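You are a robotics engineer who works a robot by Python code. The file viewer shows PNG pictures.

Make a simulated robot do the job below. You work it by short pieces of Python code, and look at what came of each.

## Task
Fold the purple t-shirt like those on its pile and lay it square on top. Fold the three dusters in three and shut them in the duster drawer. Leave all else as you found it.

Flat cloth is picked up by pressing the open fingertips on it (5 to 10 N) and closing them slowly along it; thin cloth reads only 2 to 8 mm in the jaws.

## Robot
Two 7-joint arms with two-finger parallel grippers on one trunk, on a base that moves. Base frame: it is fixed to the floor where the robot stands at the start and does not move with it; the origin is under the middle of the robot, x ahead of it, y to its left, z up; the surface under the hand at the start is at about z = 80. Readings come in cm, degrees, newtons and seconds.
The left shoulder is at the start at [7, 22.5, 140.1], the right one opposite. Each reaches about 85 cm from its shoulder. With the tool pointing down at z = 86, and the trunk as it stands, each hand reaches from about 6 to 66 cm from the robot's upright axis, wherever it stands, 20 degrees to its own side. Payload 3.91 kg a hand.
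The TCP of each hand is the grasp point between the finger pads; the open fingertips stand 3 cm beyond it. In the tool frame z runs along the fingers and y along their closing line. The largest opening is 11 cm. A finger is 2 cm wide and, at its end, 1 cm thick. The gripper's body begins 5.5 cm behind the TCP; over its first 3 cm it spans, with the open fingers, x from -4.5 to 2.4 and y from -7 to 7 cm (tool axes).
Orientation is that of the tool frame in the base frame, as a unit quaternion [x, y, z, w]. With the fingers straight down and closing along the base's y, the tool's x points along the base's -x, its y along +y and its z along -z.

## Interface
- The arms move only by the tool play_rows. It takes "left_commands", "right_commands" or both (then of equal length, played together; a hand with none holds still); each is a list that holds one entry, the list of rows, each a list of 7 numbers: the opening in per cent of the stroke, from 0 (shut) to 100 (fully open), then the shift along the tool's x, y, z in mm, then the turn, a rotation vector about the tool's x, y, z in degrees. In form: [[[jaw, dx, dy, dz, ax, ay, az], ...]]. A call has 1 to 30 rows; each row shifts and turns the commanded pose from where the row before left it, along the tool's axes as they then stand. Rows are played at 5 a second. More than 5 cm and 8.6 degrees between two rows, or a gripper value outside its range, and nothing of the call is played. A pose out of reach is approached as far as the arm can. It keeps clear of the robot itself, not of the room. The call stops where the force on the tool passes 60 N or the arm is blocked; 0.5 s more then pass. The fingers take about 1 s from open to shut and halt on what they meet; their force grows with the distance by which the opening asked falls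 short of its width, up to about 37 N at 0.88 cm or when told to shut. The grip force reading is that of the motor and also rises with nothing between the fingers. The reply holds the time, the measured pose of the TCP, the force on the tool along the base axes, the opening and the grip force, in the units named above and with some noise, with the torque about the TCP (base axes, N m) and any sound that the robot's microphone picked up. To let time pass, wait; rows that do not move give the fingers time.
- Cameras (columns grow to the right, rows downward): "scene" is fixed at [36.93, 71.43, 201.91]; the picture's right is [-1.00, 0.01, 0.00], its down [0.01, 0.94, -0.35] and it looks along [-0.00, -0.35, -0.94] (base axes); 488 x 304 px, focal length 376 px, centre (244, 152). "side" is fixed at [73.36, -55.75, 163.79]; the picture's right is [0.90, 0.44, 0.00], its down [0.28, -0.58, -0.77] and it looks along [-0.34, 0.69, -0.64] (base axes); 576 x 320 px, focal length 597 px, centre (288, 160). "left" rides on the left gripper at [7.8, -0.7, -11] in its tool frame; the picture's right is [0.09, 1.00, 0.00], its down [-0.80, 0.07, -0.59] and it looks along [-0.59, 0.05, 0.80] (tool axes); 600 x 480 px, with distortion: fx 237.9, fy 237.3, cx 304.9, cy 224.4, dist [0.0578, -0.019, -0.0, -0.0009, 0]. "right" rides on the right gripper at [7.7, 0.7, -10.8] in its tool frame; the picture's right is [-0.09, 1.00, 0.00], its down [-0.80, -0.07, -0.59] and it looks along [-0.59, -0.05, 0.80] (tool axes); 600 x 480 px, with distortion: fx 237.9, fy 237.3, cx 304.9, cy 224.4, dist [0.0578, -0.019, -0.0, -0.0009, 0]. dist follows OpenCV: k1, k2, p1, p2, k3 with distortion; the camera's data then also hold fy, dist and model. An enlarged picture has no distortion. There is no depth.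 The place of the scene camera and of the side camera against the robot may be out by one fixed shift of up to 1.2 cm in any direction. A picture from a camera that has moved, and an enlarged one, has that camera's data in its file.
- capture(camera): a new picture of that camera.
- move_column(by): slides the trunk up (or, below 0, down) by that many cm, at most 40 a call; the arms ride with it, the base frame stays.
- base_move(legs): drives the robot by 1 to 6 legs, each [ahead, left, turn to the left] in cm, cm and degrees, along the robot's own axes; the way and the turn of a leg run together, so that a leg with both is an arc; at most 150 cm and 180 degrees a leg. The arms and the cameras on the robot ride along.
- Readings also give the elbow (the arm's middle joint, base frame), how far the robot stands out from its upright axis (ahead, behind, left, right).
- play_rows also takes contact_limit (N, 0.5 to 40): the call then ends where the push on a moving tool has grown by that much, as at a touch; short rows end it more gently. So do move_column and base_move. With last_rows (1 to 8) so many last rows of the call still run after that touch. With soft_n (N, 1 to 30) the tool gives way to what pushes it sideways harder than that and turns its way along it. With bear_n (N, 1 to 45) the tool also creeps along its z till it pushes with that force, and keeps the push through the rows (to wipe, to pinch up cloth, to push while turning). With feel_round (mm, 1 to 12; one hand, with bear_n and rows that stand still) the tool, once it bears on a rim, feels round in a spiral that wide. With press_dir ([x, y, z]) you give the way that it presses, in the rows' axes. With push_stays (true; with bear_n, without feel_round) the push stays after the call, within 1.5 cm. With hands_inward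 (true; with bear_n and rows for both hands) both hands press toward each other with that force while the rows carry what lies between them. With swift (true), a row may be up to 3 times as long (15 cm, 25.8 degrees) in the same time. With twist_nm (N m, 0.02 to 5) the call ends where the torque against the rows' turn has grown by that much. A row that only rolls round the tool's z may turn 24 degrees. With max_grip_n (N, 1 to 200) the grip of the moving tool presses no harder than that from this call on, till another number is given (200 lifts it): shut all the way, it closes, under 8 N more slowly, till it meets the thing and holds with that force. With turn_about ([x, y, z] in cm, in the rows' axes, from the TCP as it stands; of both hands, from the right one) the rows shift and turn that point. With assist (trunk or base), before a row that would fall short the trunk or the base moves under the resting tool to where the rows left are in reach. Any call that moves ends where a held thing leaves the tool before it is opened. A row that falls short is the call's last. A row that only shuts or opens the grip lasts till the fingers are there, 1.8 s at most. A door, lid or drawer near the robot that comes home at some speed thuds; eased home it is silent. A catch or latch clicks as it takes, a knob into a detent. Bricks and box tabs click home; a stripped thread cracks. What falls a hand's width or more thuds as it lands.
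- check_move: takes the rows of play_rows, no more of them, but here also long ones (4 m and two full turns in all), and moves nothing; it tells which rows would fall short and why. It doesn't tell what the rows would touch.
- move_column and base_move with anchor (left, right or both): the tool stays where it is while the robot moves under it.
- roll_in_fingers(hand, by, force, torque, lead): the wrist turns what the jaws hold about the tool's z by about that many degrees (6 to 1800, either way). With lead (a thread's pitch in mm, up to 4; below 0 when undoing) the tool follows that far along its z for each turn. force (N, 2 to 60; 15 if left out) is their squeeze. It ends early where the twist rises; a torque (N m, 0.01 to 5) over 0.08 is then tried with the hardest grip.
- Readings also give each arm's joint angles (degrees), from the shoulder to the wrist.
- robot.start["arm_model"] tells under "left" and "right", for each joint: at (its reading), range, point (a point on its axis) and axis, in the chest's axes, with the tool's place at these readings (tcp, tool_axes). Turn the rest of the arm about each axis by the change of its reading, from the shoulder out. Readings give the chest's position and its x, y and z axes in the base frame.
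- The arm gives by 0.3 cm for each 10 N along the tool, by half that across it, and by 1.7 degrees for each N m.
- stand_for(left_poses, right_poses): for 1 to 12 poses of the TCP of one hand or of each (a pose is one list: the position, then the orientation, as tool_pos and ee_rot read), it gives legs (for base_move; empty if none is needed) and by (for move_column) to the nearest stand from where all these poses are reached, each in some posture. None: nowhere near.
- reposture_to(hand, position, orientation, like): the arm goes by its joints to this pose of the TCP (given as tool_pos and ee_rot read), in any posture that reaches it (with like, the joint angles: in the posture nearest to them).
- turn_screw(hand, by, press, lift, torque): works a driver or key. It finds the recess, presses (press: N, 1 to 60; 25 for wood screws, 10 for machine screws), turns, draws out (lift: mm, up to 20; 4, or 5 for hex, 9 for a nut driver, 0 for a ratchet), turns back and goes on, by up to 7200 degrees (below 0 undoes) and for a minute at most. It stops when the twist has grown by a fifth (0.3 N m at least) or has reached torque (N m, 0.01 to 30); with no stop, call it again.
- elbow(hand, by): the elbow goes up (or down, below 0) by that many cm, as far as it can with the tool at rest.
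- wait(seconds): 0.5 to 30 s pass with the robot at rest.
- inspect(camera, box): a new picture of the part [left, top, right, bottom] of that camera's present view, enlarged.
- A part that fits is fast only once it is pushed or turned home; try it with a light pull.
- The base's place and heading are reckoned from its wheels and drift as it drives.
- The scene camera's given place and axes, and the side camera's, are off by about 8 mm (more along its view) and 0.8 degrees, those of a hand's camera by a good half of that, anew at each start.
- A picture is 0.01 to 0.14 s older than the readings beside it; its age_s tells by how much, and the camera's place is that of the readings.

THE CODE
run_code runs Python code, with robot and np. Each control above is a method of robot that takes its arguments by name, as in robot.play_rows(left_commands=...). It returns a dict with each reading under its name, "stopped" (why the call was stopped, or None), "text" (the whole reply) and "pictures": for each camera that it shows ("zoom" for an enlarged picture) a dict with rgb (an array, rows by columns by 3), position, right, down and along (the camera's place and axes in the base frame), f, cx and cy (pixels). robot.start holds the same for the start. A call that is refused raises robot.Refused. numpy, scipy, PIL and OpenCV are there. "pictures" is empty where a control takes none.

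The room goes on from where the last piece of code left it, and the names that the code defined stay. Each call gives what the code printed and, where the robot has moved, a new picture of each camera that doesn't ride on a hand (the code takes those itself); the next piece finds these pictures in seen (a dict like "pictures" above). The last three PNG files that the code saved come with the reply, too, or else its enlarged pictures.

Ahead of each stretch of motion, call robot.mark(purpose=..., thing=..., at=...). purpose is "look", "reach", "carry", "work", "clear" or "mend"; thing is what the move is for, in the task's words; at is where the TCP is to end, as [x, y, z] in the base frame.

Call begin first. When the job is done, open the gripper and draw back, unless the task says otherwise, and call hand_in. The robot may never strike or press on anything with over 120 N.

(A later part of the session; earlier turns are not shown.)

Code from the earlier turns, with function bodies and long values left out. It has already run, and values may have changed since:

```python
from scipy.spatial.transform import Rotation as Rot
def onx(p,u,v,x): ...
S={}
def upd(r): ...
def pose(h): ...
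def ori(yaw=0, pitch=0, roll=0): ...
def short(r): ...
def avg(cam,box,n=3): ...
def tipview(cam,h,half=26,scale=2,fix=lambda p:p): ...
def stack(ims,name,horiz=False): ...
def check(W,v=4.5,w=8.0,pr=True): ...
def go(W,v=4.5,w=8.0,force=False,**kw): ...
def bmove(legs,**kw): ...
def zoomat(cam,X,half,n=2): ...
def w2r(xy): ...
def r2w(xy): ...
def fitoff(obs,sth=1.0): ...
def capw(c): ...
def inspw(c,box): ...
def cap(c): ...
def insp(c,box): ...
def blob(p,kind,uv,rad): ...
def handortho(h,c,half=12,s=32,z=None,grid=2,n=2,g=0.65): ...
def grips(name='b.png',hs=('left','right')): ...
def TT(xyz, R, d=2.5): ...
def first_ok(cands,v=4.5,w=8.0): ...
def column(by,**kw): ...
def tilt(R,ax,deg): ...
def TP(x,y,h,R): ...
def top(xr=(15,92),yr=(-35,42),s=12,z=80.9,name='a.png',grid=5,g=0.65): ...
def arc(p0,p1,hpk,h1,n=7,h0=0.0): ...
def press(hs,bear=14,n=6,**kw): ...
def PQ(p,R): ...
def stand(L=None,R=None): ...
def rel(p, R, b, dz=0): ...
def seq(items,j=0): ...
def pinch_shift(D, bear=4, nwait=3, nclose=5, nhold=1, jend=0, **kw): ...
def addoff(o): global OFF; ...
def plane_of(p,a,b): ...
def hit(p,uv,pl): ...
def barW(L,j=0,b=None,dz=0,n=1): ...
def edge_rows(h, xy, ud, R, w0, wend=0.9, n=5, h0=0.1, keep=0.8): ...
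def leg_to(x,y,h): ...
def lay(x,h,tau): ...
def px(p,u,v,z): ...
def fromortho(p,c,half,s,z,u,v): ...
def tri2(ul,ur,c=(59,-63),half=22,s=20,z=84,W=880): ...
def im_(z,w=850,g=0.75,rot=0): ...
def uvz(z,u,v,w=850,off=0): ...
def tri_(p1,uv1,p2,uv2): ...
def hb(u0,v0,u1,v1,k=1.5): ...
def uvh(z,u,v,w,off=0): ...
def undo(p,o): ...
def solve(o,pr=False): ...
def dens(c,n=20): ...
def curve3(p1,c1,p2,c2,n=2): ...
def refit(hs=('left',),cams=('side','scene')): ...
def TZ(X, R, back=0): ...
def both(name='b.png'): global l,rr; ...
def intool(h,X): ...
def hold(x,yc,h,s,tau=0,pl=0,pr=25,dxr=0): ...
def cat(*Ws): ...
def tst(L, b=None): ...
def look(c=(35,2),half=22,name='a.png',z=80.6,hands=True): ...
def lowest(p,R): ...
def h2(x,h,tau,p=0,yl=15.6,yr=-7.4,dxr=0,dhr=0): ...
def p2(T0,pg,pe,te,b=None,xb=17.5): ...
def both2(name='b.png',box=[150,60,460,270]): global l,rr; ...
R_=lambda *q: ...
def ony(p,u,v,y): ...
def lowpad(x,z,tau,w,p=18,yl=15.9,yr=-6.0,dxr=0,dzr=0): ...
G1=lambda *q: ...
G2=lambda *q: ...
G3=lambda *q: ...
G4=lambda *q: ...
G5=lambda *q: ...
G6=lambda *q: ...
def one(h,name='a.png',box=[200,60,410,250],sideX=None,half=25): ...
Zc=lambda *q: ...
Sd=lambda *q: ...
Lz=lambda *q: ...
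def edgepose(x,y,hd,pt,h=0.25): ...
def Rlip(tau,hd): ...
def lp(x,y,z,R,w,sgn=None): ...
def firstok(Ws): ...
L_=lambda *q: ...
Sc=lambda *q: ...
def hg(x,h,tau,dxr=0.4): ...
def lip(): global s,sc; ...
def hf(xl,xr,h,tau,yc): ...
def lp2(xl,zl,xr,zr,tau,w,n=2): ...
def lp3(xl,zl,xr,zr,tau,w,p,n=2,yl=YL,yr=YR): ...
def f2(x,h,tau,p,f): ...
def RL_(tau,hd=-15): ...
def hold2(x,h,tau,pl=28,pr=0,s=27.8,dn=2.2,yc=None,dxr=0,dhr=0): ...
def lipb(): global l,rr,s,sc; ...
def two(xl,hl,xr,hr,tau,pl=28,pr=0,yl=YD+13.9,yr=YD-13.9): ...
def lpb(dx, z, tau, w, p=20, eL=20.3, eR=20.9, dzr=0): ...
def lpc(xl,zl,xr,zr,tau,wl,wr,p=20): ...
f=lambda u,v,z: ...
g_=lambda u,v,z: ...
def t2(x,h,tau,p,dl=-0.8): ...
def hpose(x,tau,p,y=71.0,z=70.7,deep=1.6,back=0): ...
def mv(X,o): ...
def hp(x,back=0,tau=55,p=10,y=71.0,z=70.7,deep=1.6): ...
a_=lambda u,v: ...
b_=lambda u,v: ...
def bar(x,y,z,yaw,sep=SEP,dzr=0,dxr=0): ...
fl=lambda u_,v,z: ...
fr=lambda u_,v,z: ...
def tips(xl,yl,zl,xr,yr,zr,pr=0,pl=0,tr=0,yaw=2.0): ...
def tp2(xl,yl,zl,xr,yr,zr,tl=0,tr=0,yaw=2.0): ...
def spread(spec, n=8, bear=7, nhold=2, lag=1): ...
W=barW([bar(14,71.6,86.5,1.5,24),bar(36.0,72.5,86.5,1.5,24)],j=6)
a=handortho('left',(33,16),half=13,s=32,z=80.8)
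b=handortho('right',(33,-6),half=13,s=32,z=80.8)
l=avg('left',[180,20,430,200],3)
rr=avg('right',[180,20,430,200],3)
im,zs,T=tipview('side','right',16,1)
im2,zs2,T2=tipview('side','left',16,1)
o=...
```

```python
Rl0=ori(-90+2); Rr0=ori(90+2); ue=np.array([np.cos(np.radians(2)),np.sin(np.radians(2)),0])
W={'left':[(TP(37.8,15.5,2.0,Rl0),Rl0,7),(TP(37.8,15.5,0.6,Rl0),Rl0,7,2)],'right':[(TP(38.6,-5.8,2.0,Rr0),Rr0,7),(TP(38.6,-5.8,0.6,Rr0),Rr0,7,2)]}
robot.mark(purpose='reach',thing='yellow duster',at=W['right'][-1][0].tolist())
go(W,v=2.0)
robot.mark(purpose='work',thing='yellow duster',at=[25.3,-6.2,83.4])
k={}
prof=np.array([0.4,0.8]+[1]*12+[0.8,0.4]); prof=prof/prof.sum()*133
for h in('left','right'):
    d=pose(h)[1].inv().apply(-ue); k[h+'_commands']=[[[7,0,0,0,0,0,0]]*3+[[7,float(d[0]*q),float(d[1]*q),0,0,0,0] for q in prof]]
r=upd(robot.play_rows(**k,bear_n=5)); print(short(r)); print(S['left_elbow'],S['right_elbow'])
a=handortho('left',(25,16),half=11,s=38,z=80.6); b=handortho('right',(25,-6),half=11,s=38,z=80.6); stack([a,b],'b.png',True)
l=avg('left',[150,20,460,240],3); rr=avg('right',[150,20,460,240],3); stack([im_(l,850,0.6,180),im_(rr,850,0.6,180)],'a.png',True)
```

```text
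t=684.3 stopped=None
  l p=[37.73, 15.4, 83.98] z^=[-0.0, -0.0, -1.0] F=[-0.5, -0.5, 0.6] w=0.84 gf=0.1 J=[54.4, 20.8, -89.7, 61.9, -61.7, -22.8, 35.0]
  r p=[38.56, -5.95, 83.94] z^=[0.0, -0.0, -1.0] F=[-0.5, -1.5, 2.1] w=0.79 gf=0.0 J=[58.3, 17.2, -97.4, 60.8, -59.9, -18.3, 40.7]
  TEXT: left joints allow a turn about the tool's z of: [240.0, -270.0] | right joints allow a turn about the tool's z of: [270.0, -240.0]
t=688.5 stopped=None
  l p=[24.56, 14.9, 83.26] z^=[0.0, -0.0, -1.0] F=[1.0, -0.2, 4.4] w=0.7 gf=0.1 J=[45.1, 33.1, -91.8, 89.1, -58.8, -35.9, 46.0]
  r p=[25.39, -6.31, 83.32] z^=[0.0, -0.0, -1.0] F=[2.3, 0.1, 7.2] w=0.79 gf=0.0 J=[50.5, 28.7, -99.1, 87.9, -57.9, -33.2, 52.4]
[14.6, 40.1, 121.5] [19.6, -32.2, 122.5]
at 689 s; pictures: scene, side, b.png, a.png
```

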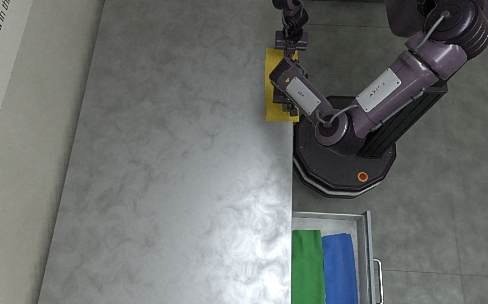

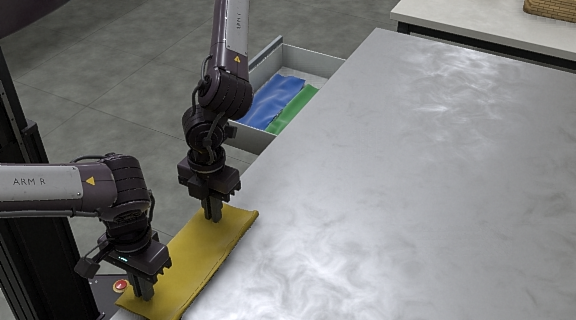

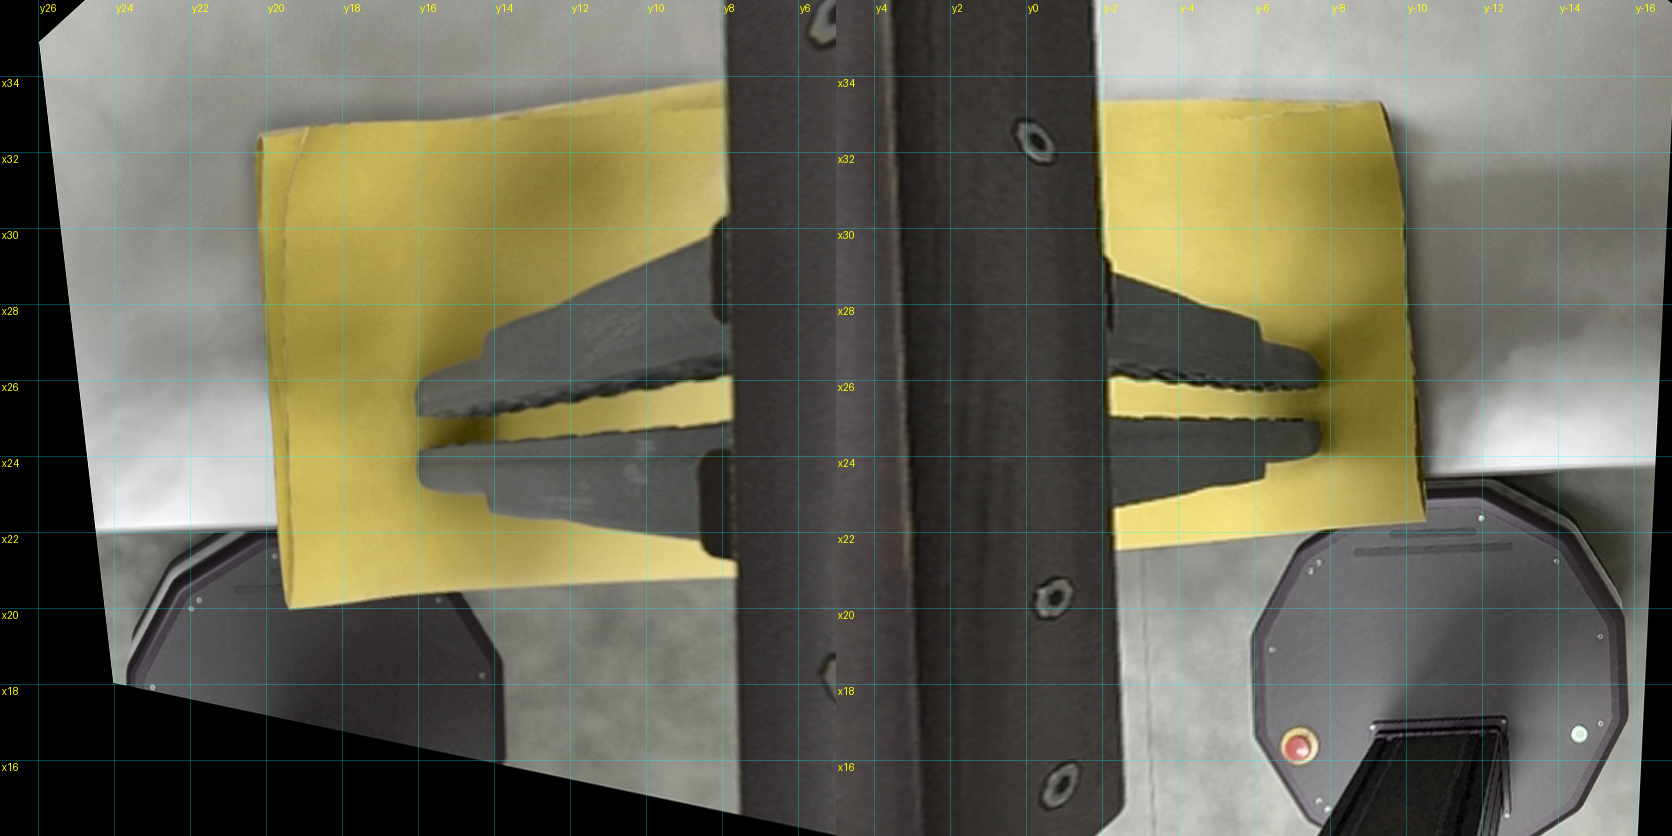

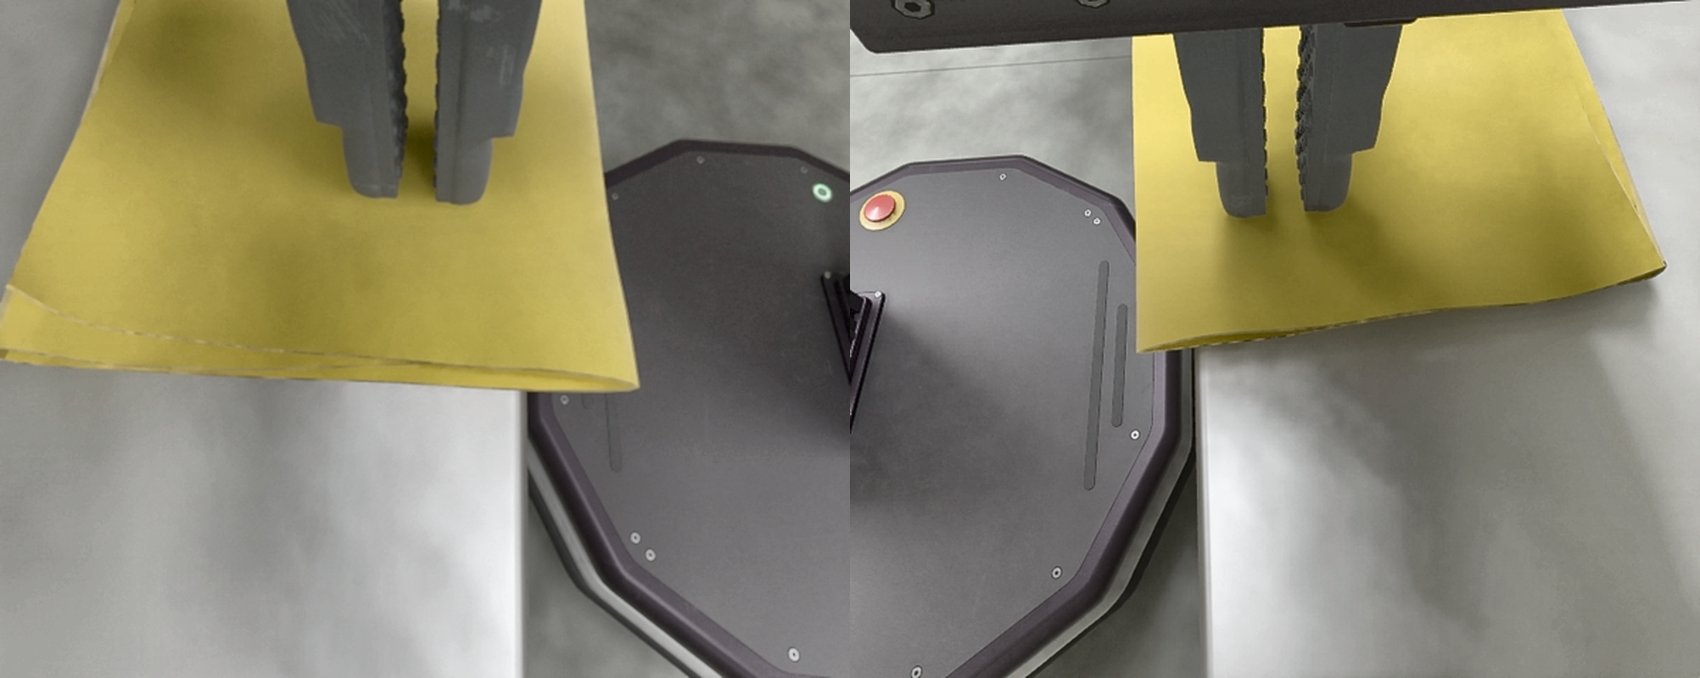

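```python
pl_,Rl_=pose('left'); pr_,Rr_=pose('right')
W={'left':[(pl_+[0,0,1.3],Rl_,7),(pl_+[3.2,0,1.3],Rl_,7),(pl_+[3.4,0,0.4],Rl_,7)],'right':[(pr_+[0,0,1.3],Rr_,7),(pr_+[3.6,0,1.3],Rr_,7),(pr_+[3.8,0,0.4],Rr_,7)]}
robot.mark(purpose='work',thing='yellow duster',at=[26.1,-6.4,83.3])
go(W,v=2.0)
k={}
for h,dist in(('left',25),('right',31)):
    d=pose(h)[1].inv().apply(-ue); k[h+'_commands']=[[[7,0,0,0,0,0,0]]*4+[[7,float(d[0]*dist/8),float(d[1]*dist/8),0,0,0,0]]*8]
r=upd(robot.play_rows(**k,bear_n=7)); print(short(r))
a=handortho('left',(25,16),half=11,s=38,z=80.6); b=handortho('right',(25,-6),half=11,s=38,z=80.6); stack([a,b],'b.png',True)
s=zoomat('side',[22,0,81],70,3); im_(s,1100,0.6).save('a.png')
```

```text
t=690.2 stopped=None
  l p=[27.89, 14.96, 83.51] z^=[-0.0, -0.0, -1.0] F=[0.1, 1.6, 0.8] w=0.73 gf=0.0 J=[47.0, 30.7, -90.0, 83.6, -60.5, -33.0, 43.7]
  r p=[29.09, -6.38, 83.49] z^=[0.0, -0.0, -1.0] F=[-0.6, -2.1, 0.1] w=0.79 gf=0.0 J=[52.2, 26.7, -97.2, 81.8, -59.2, -29.5, 49.1]
  TEXT: left joints allow a turn about the tool's z of: [250.0, -290.0] | right joints allow a turn about the tool's z of: [290.0, -250.0]
t=693.1 stopped=None
  l p=[25.6, 14.72, 83.24] z^=[0.0, -0.0, -1.0] F=[1.7, 1.2, 6.9] w=0.73 gf=0.2 J=[45.2, 32.1, -90.7, 87.1, -59.3, -35.4, 44.8]
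  r p=[26.09, -6.44, 83.32] z^=[0.0, -0.0, -1.0] F=[0.3, -1.4, 6.4] w=0.79 gf=0.2 J=[50.2, 28.6, -97.9, 86.8, -58.3, -33.0, 51.2]
at 693 s; pictures: scene, side, b.png, a.png
```

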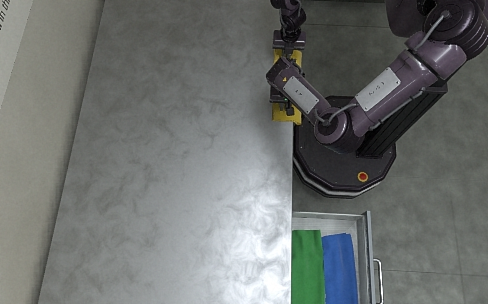

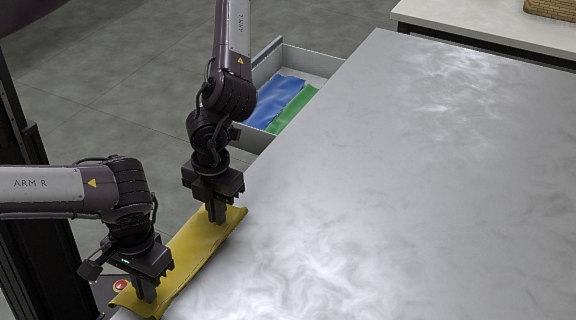

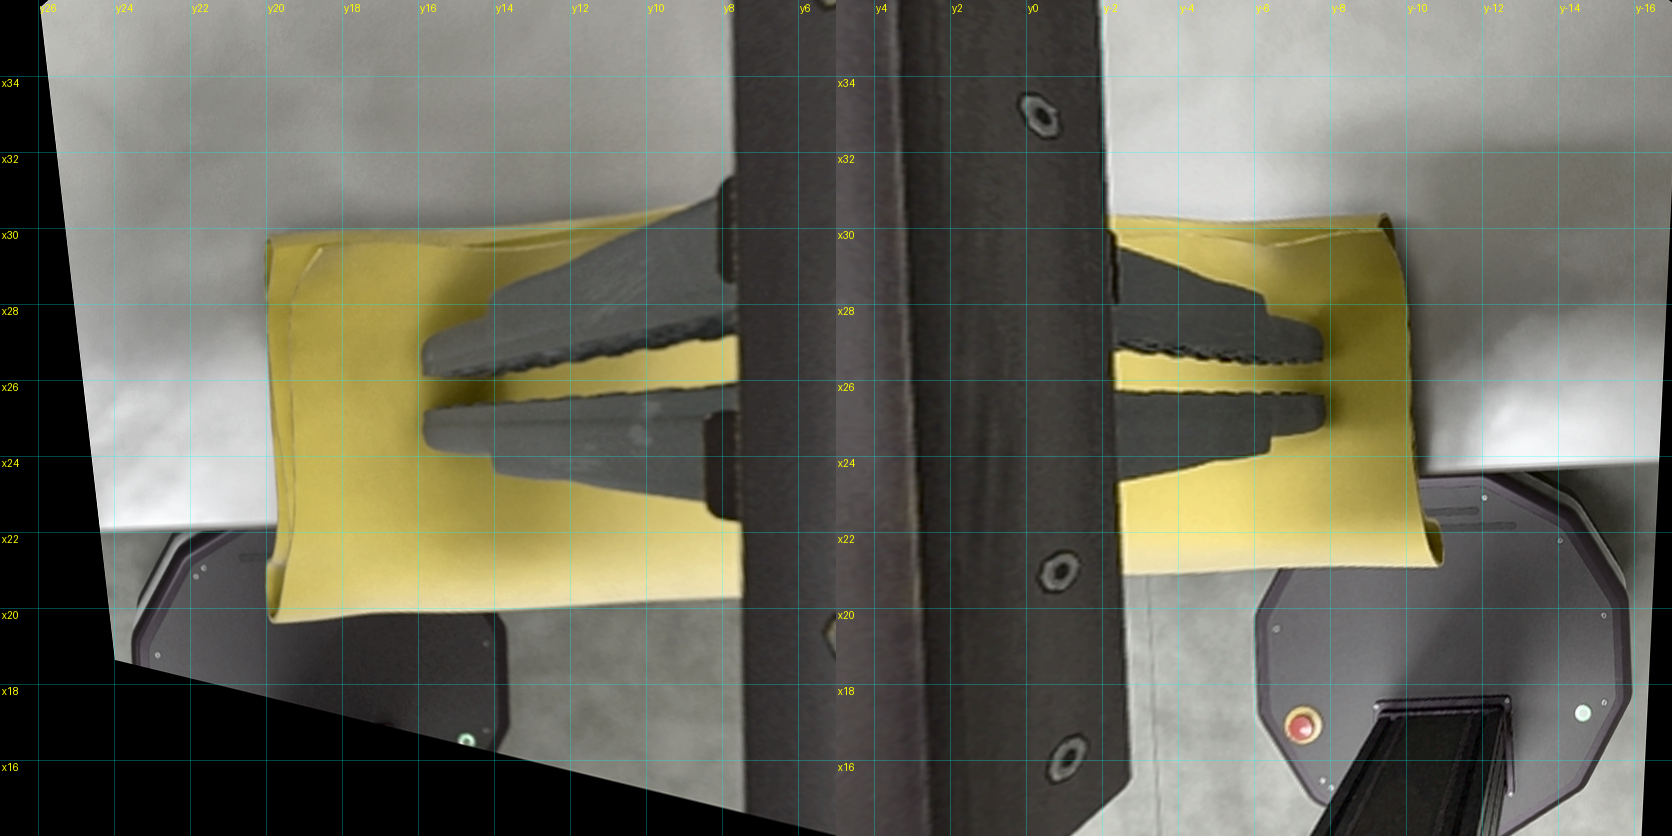

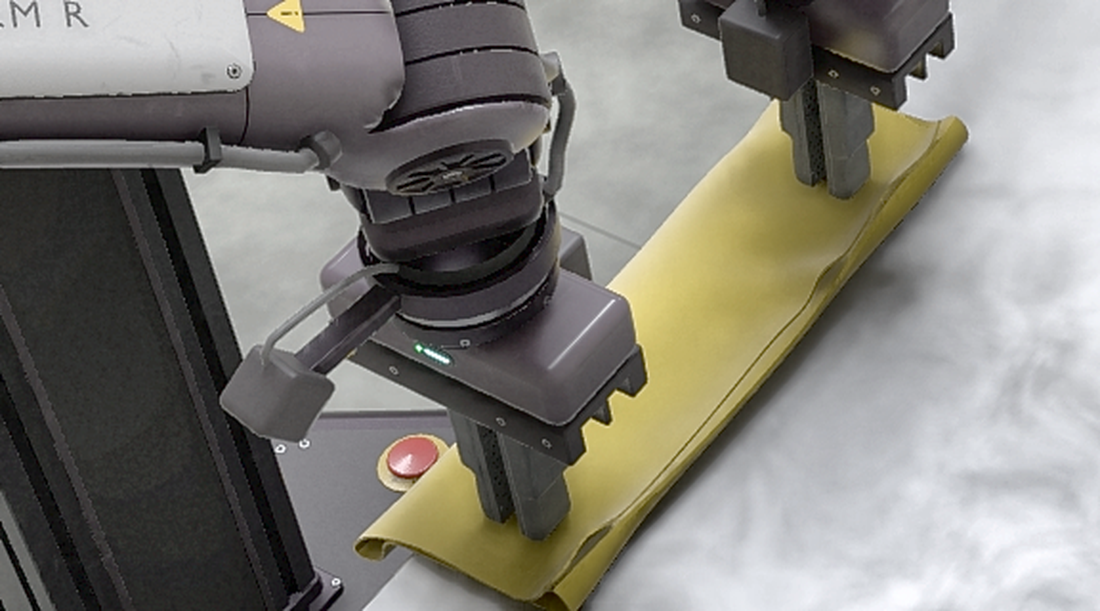

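```python
YL,YR=16.6,-7.3; EL,ER=22.3,23.4
def Ry2(h,tau,p,yaw=2.0): return Rot.from_euler('z',yaw,degrees=True)*tilt(ori(-90 if h=='left' else 90,p),[0,-1,0],tau)
def lq(dl,zl,dr,zr,tau,w,p,n=1):
    return {'left':[lp(EL+dl,YL,zl,Ry2('left',tau,p),w)+(n,)],'right':[lp(ER+dr,YR,zr,Ry2('right',tau,p),w)+(n,)]}
def tq(xl,xr,z,tau,p,j,n=1,yl=None,yr=None):
    a,b=Ry2('left',tau,p),Ry2('right',tau,p); return {'left':[(TZ([xl,YL if yl is None else yl,z],a),a,j,n)],'right':[(TZ([xr,YR if yr is None else yr,z],b),b,j,n)]}
opts=[]
for tau,p in [(88,12),(88,18),(82,12),(82,18),(76,15),(70,18)]:
    WA=cat(tq(25.3,25.8,83.2,2,1,12,yl=15,yr=-6.5),tq(19,20,84,42,p*0.6,35),lq(-6.5,77.2,-6.5,77.2,tau,4.6,p))
    ok=check(cat(WA,lq(-0.9,77.2,-0.9,77.2,tau,4.6,p),lq(-0.9,80,-0.9,80,tau,3,p)),v=3,w=8,pr=False); print(tau,p,ok)
    if ok: opts.append((tau,p,WA))
TAU,PP,WA=opts[0]
robot.mark(purpose='reach',thing='yellow duster',at=WA['right'][-1][0].tolist())
go(WA,v=3,w=8)
both2('b.png',[170,10,440,240])
s=zoomat('side',[21,0,79],70,3); im_(s,1100,0.6).save('a.png')
```

```text
88 12 True
88 18 True
82 12 True
82 18 True
76 15 True
70 18 True
t=698.0 stopped=None
  l p=[12.86, 17.27, 79.36] z^=[0.98, -0.17, -0.04] F=[-0.5, -0.7, -0.7] w=4.62 gf=0.1 J=[-15.0, -1.3, -45.3, 21.4, 78.7, 57.5, -25.3]
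  r p=[14.06, -8.04, 79.33] z^=[0.97, 0.24, -0.04] F=[1.1, 1.5, -1.0] w=4.6 gf=0.1 J=[-15.5, -4.2, -44.6, 23.2, 74.8, 58.0, -31.8]
  TEXT: left joints allow a turn about the tool's z of: [150.0, -340.0] | right joints allow a turn about the tool's z of: [340.0, -20.0]
at 698 s; pictures: scene, side, b.png, a.png
```

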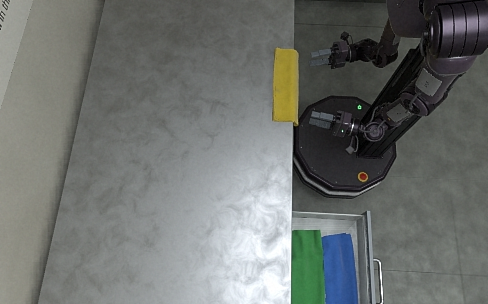

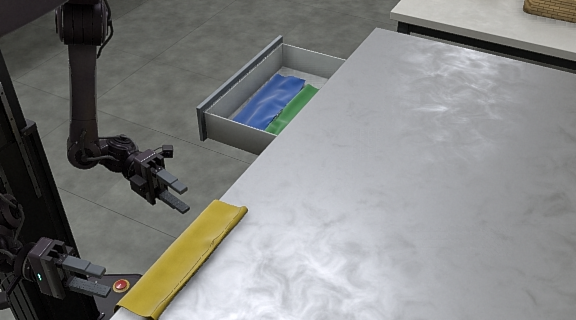

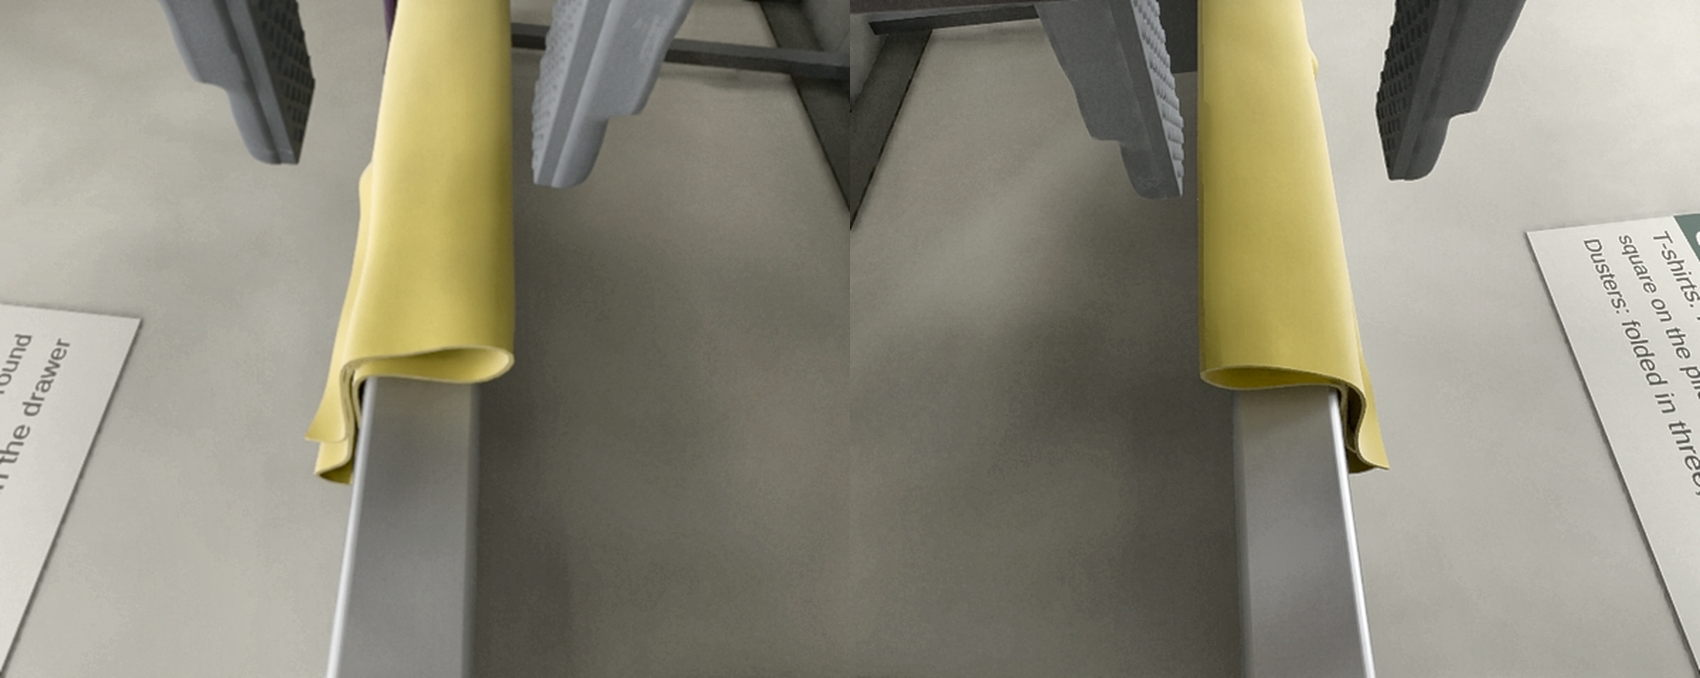

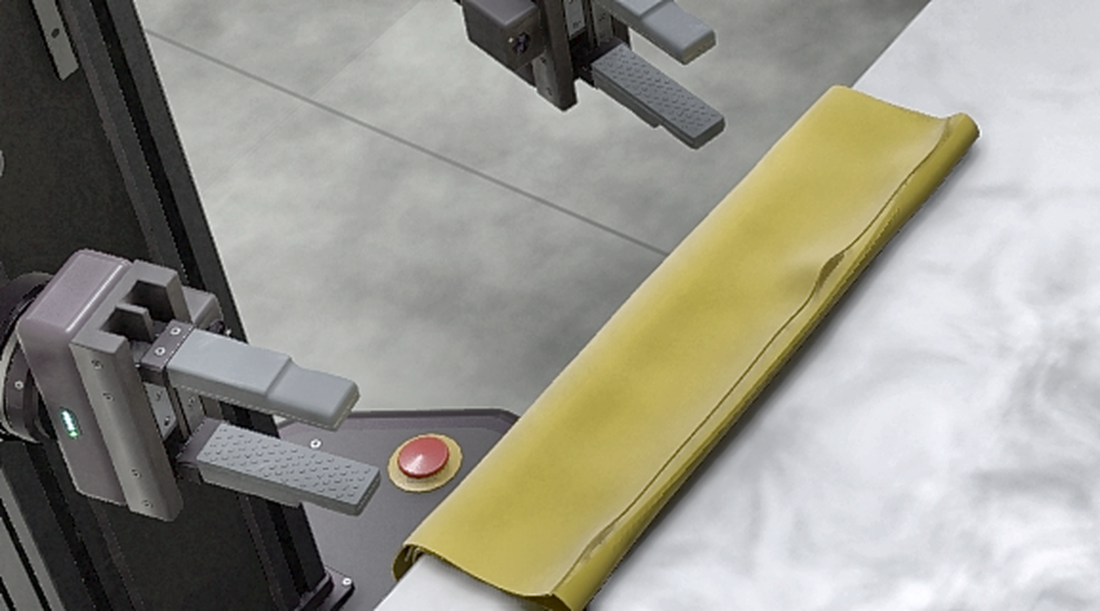

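```python
f=lambda u_,v: ony(l,*uvh(l,u_,v,850),19.6).round(2); g=lambda u_,v: ony(rr,*uvh(rr,u_,v,850,850),-10.5).round(2)
print('L loop bottom',f(514,360),'outer',f(460,345),'inner',f(460,383),'bend',f(345,365),'face top',f(366,385),'face bottom',f(474,390))
print('R loop bottom',g(1200,375),'outer',g(1260,364),'inner',g(1260,390),'bend',g(1360,390),'face top',g(1335,395),'face bottom',g(1236,395))
print('L face',[onx(l,*uvh(l,u_,v,850),22.2).round(2) for u_,v in[(363,420),(335,660),(474,420),(468,660)]])
print('R face',[onx(rr,*uvh(rr,u_,v,850,850),23.5).round(2) for u_,v in[(1338,420),(1370,660),(1238,420),(1246,660)]])
lz=zoomat('left',[22,19.6,78.5],42,4); rz=zoomat('right',[23,-10.5,78.5],42,4); stack([im_(lz,850,0.6,180),im_(rz,850,0.6,180)],'a.png',True)
s=zoomat('side',[23,-10,79],22,4); im_(s,900,0.5).save('b.png')
```

```text
L loop bottom [20.1  19.6  76.58] outer [19.59 19.6  77.87] inner [21.69 19.6  77.69] bend [21.28 19.6  80.52] face top [22.38 19.6  80.02] face bottom [22.03 19.6  77.31]
R loop bottom [ 20.92 -10.5   76.64] outer [ 20.73 -10.5   77.99] inner [ 21.94 -10.5   77.89] bend [ 22.51 -10.5   80.22] face top [ 22.62 -10.5   79.62] face bottom [ 22.05 -10.5   77.32]
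L face [array([22.2 , 20.49, 79.97]), array([22.2 , 24.95, 79.91]), array([22.2 , 20.24, 77.28]), array([22.2 , 24.74, 77.28])]
R face [array([ 23.5 , -10.7 ,  79.65]), array([ 23.5 , -15.22,  79.6 ]), array([ 23.5 , -10.43,  77.23]), array([ 23.5 , -14.99,  77.19])]
at 698 s; pictures: a.png, b.png
```

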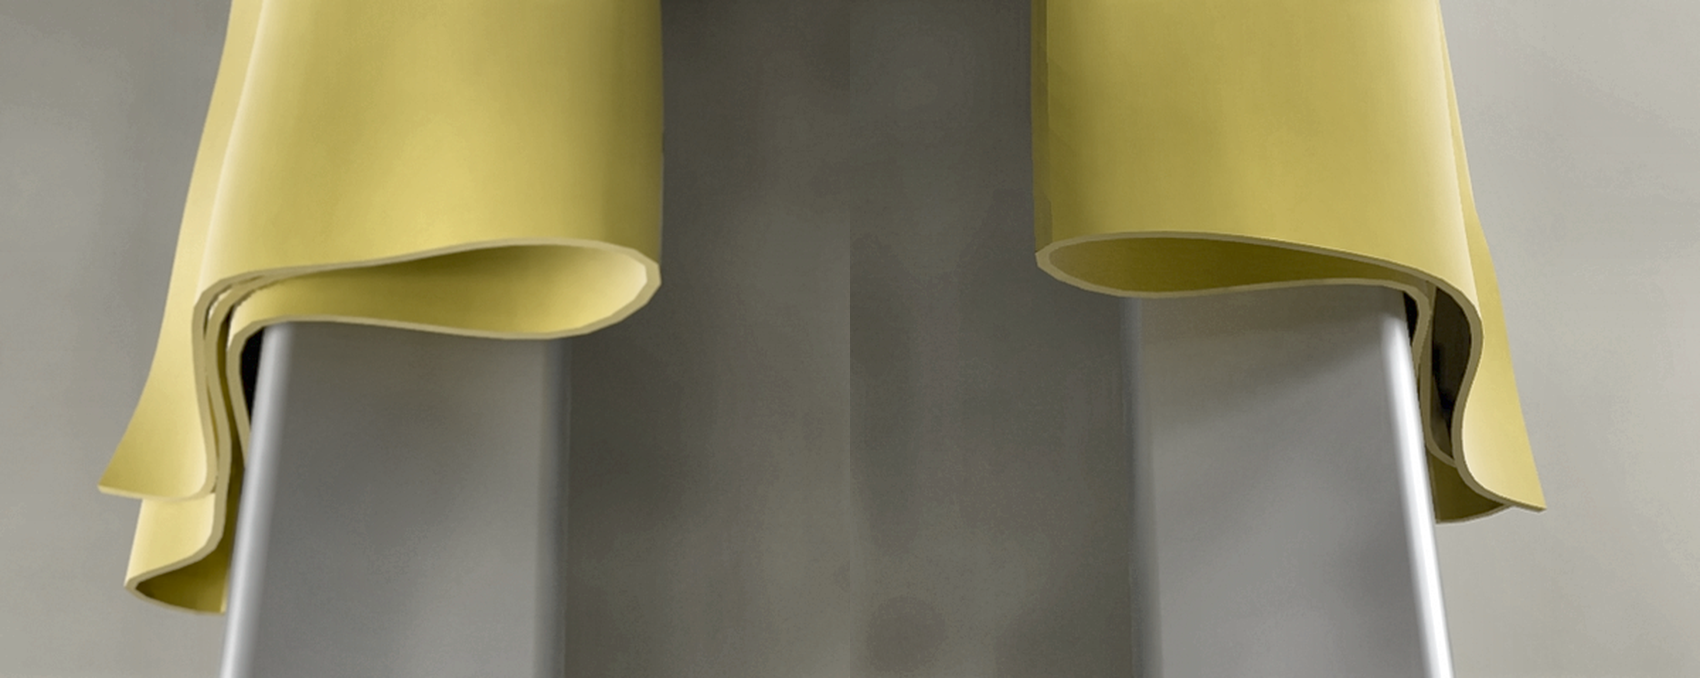

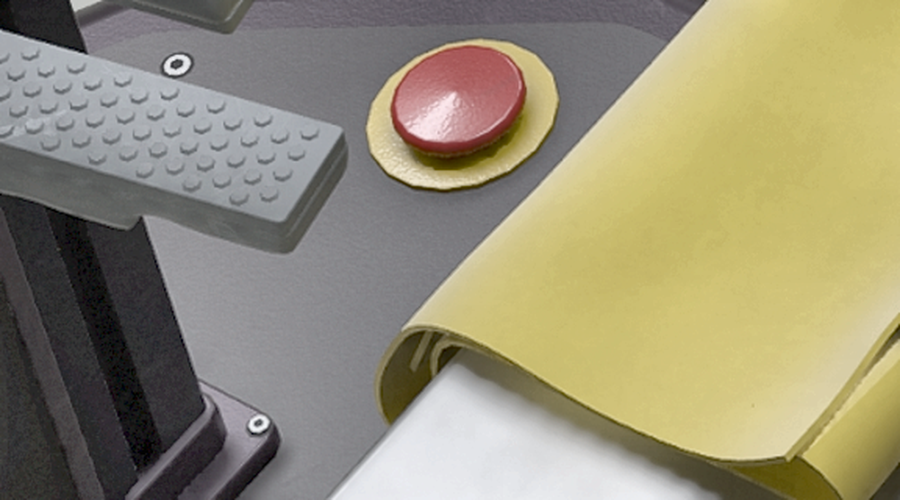

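```python
W=cat(lq(-4.0,75.8,-4.0,75.8,TAU,6.2,PP,2),lq(0.6,75.8,0.6,75.8,TAU,6.2,PP),lq(0.6,76.7,0.6,76.7,TAU,6.0,PP),lq(-0.7,76.85,-0.7,76.85,TAU,5.8,PP),lq(-0.75,78.4,-0.75,78.4,TAU,4.8,PP),lq(-0.7,80.0,-0.7,80.0,TAU,3.8,PP))
robot.mark(purpose='reach',thing='yellow duster',at=W['right'][-1][0].tolist())
go(W,v=1.0,w=8,contact_limit=8)
both2('b.png',[190,40,420,250])
s=zoomat('side',[21,0,79],70,3); im_(s,1100,0.6).save('a.png')
```

```text
t=703.1 stopped=None
  l p=[18.63, 17.08, 81.99] z^=[0.98, -0.17, -0.03] F=[-0.4, 0.8, -1.3] w=3.94 gf=0.0 J=[-15.6, 13.9, -59.4, 49.5, 69.1, 37.2, -39.5]
  r p=[19.79, -8.01, 81.91] z^=[0.97, 0.24, -0.03] F=[1.1, -0.2, -0.6] w=3.89 gf=0.0 J=[-14.9, 10.0, -59.7, 47.6, 68.7, 37.3, -42.0]
  TEXT: left joints allow a turn about the tool's z of: [140.0, -300.0] | right joints allow a turn about the tool's z of: [290.0, -140.0]
at 703 s; pictures: scene, side, b.png, a.png
```

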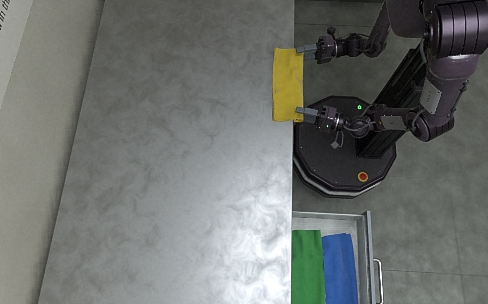

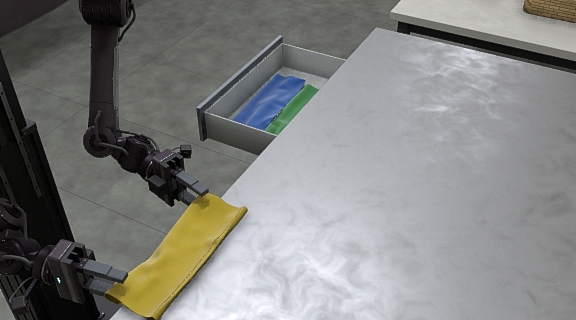

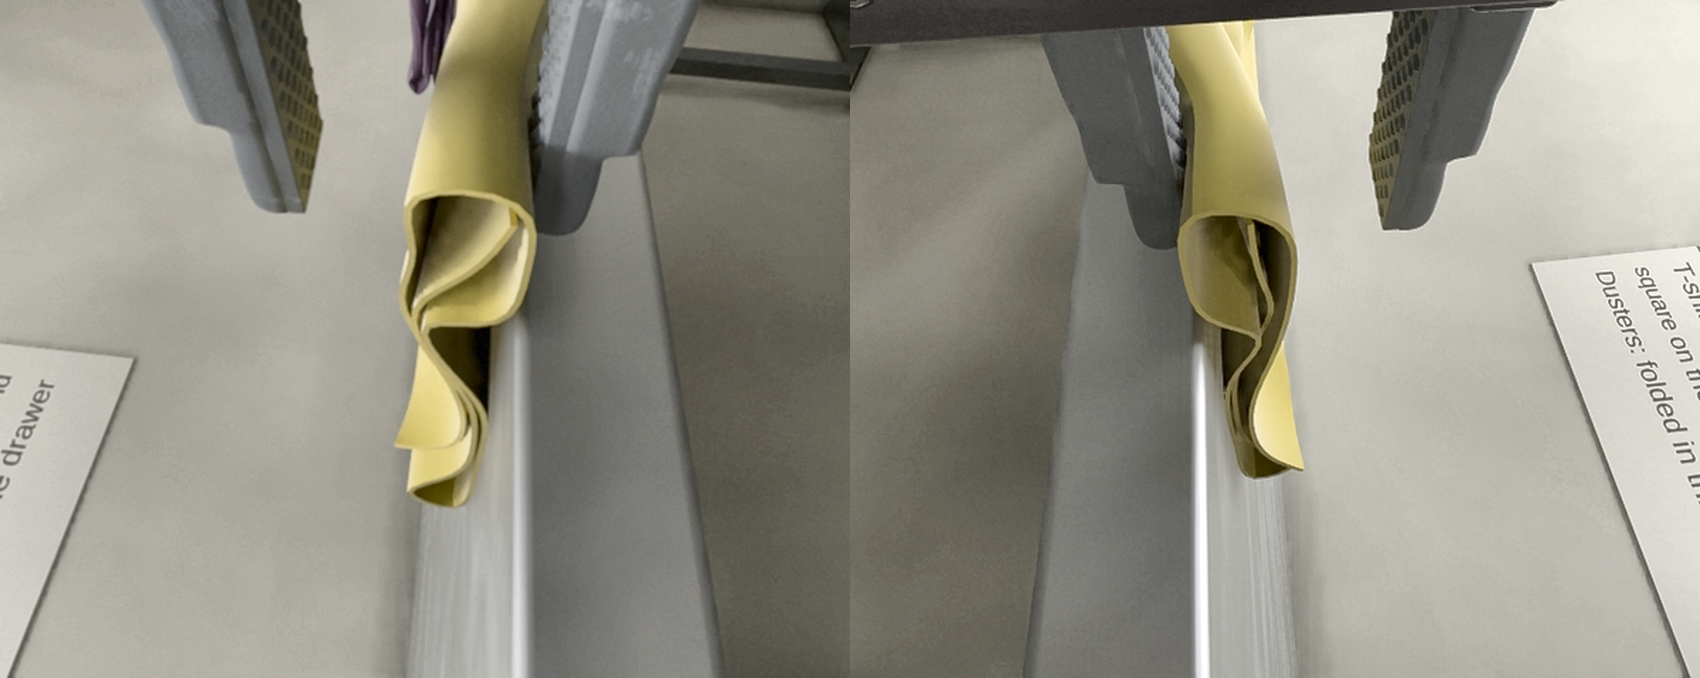

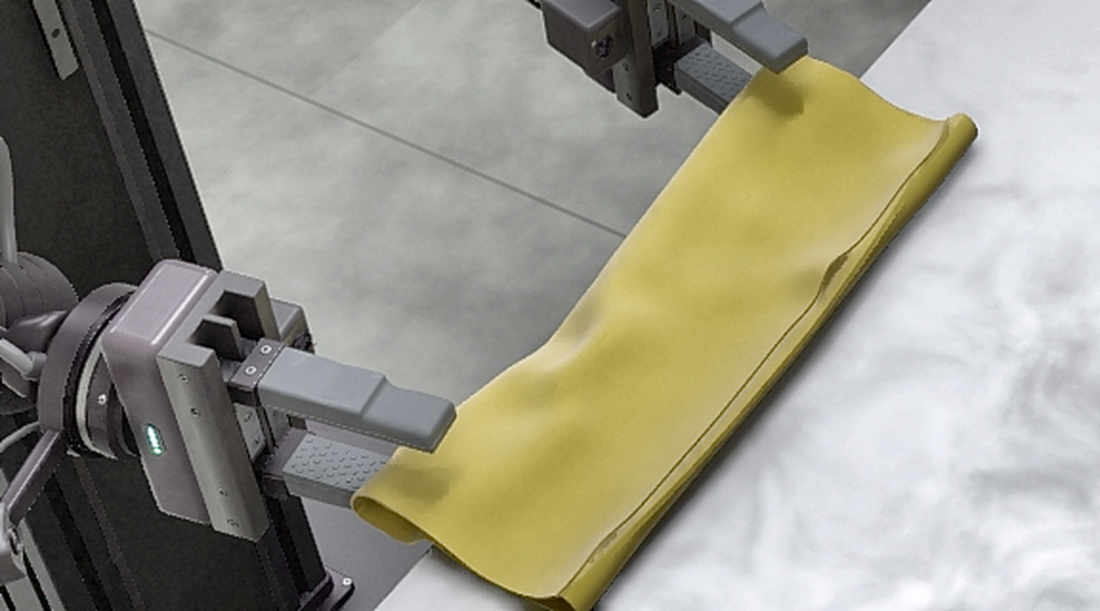

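```python
print('L',[ony(l,*uvh(l,u_,v,850),19.6).round(1) for u_,v in[(470,193),(512,207),(490,327),(420,325)]],'R',[ony(rr,*uvh(rr,u_,v,850,850),-10.5).round(1) for u_,v in[(1240,213),(1250,226),(1200,318),(1258,338)]])
W=cat(lq(-0.7,80.2,-0.7,80.2,TAU-2,2.0,PP,4),lq(-0.7,80.4,-0.7,80.4,TAU-4,0.6,PP,4))
for h in W: W[h][1]=W[h][1][:2]+(0,4); W[h].append((None,None,0,5))
robot.mark(purpose='reach',thing='yellow duster',at=W['right'][1][0].tolist())
go(W,max_grip_n=14)
both2('b.png',[190,40,420,250])
s=zoomat('side',[21,0,79],70,3); im_(s,1100,0.6).save('a.png')
```

```text
L [array([18.1, 19.6, 81. ]), array([18.3, 19.6, 80.4]), array([21.7, 19.6, 80.3]), array([21.9, 19.6, 81.6])] R [array([ 19.9, -10.5,  80.8]), array([ 20.2, -10.5,  81. ]), array([ 22.4, -10.5,  79.9]), array([ 23.2, -10.5,  80.9])]
t=706.6 stopped=None
  l p=[18.79, 17.18, 80.97] z^=[0.98, -0.18, -0.1] F=[-0.3, 2.9, -0.5] w=1.21 gf=11.7 J=[-15.4, 16.6, -61.5, 53.1, 65.5, 32.0, -41.4]
  r p=[19.82, -8.02, 81.09] z^=[0.97, 0.24, -0.1] F=[1.0, 2.6, -2.8] w=0.37 gf=15.3 J=[-15.0, 12.7, -61.8, 51.6, 65.6, 31.8, -44.1]
  TEXT: left joints allow a turn about the tool's z of: [140.0, -290.0] | right joints allow a turn about the tool's z of: [290.0, -140.0]
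at 707 s; pictures: scene, side, b.png, a.png
```

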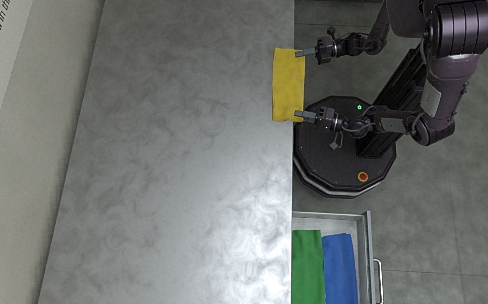

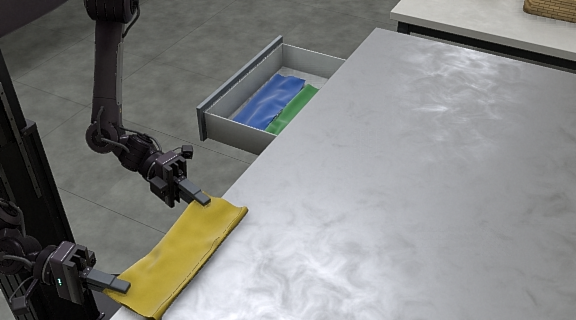

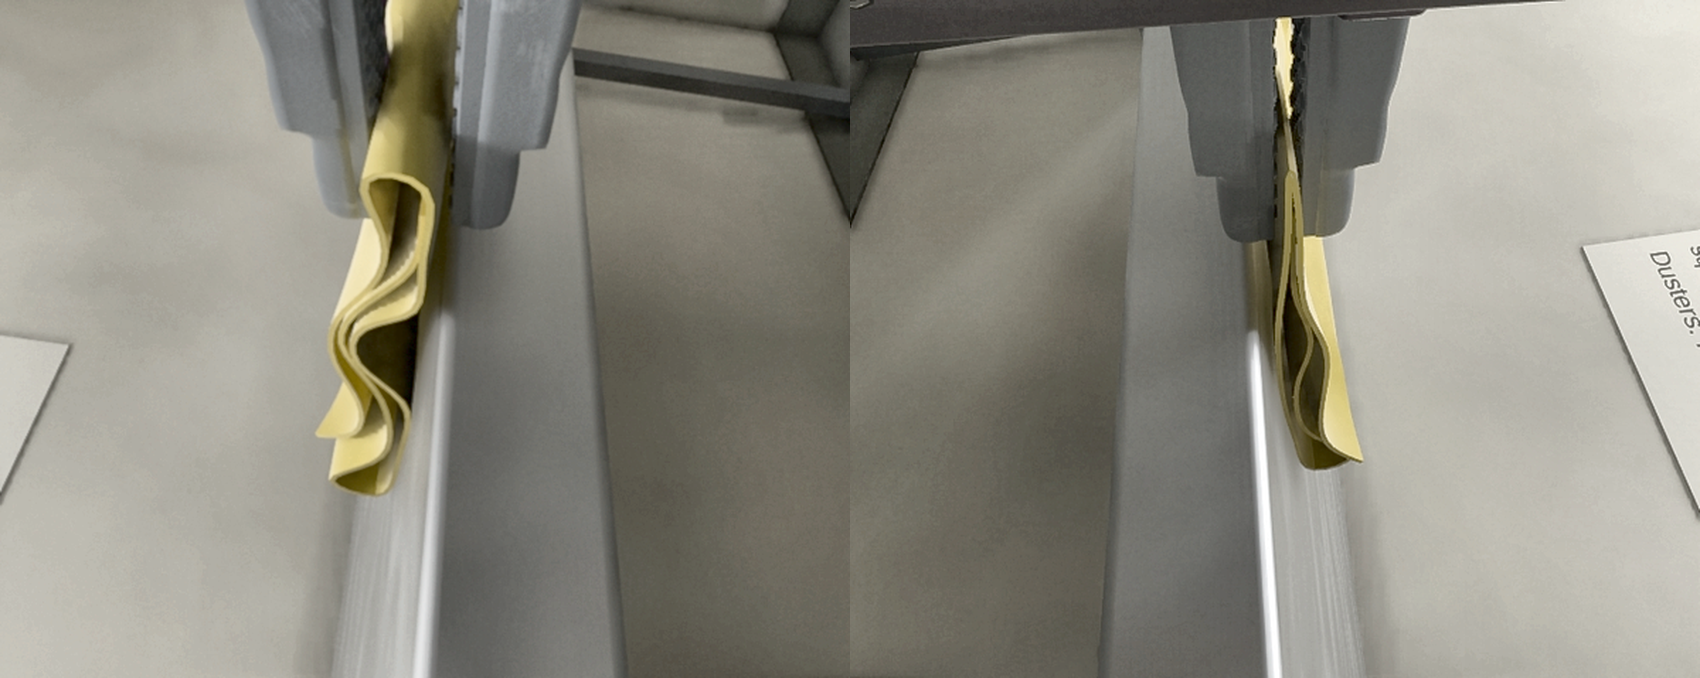

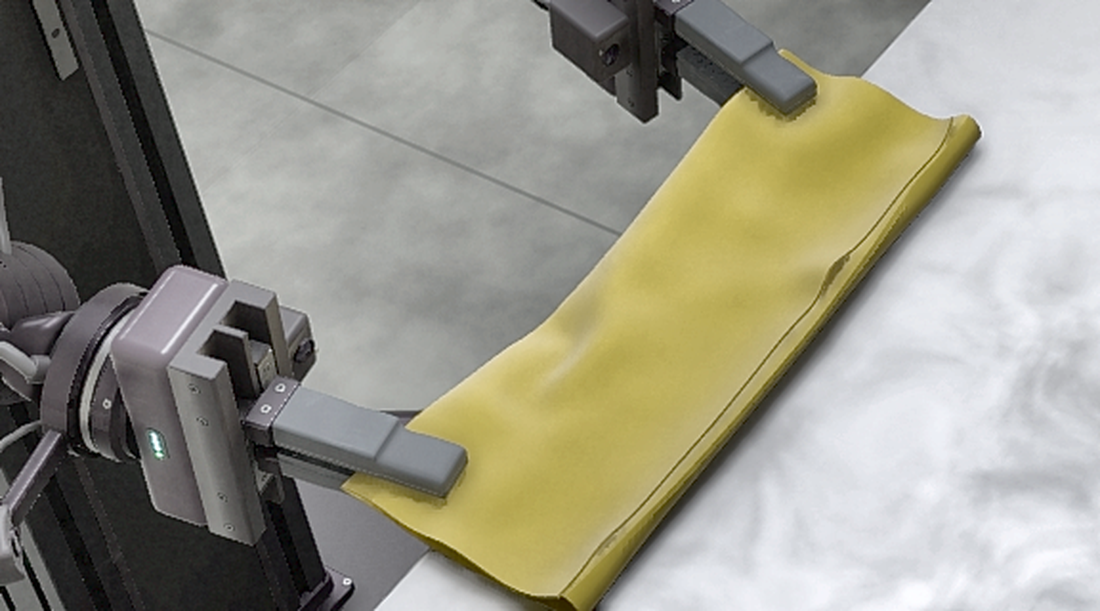

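```python
W=cat(tq(21.3,22.4,82.0,78,PP,0,3),tq(22.0,23.0,85.0,62,PP-2,0,3),tq(23.0,24.0,89.5,48,PP-4,0,3))
robot.mark(purpose='carry',thing='yellow duster',at=W['right'][-1][0].tolist())
go(W,v=1.5,w=6,max_grip_n=20)
both2('b.png',[170,10,440,240])
s=zoomat('side',[24,3,86],75,3); im_(s,1100,0.6).save('a.png')
```

```text
t=709.1 stopped=None
  l p=[20.73, 16.96, 91.55] z^=[0.74, -0.11, -0.66] F=[-0.1, -0.7, -0.3] w=1.14 gf=18.3 J=[-17.0, 47.1, -63.2, 115.8, 45.8, -29.5, -57.5]
  r p=[21.85, -7.85, 91.49] z^=[0.73, 0.17, -0.66] F=[-0.3, -0.4, -0.3] w=0.35 gf=18.2 J=[-16.5, 41.2, -63.7, 114.3, 47.3, -30.8, -62.1]
  TEXT: left joints allow a turn about the tool's z of: [120.0, -270.0] | right joints allow a turn about the tool's z of: [270.0, -120.0]
at 710 s; pictures: scene, side, b.png, a.png
```

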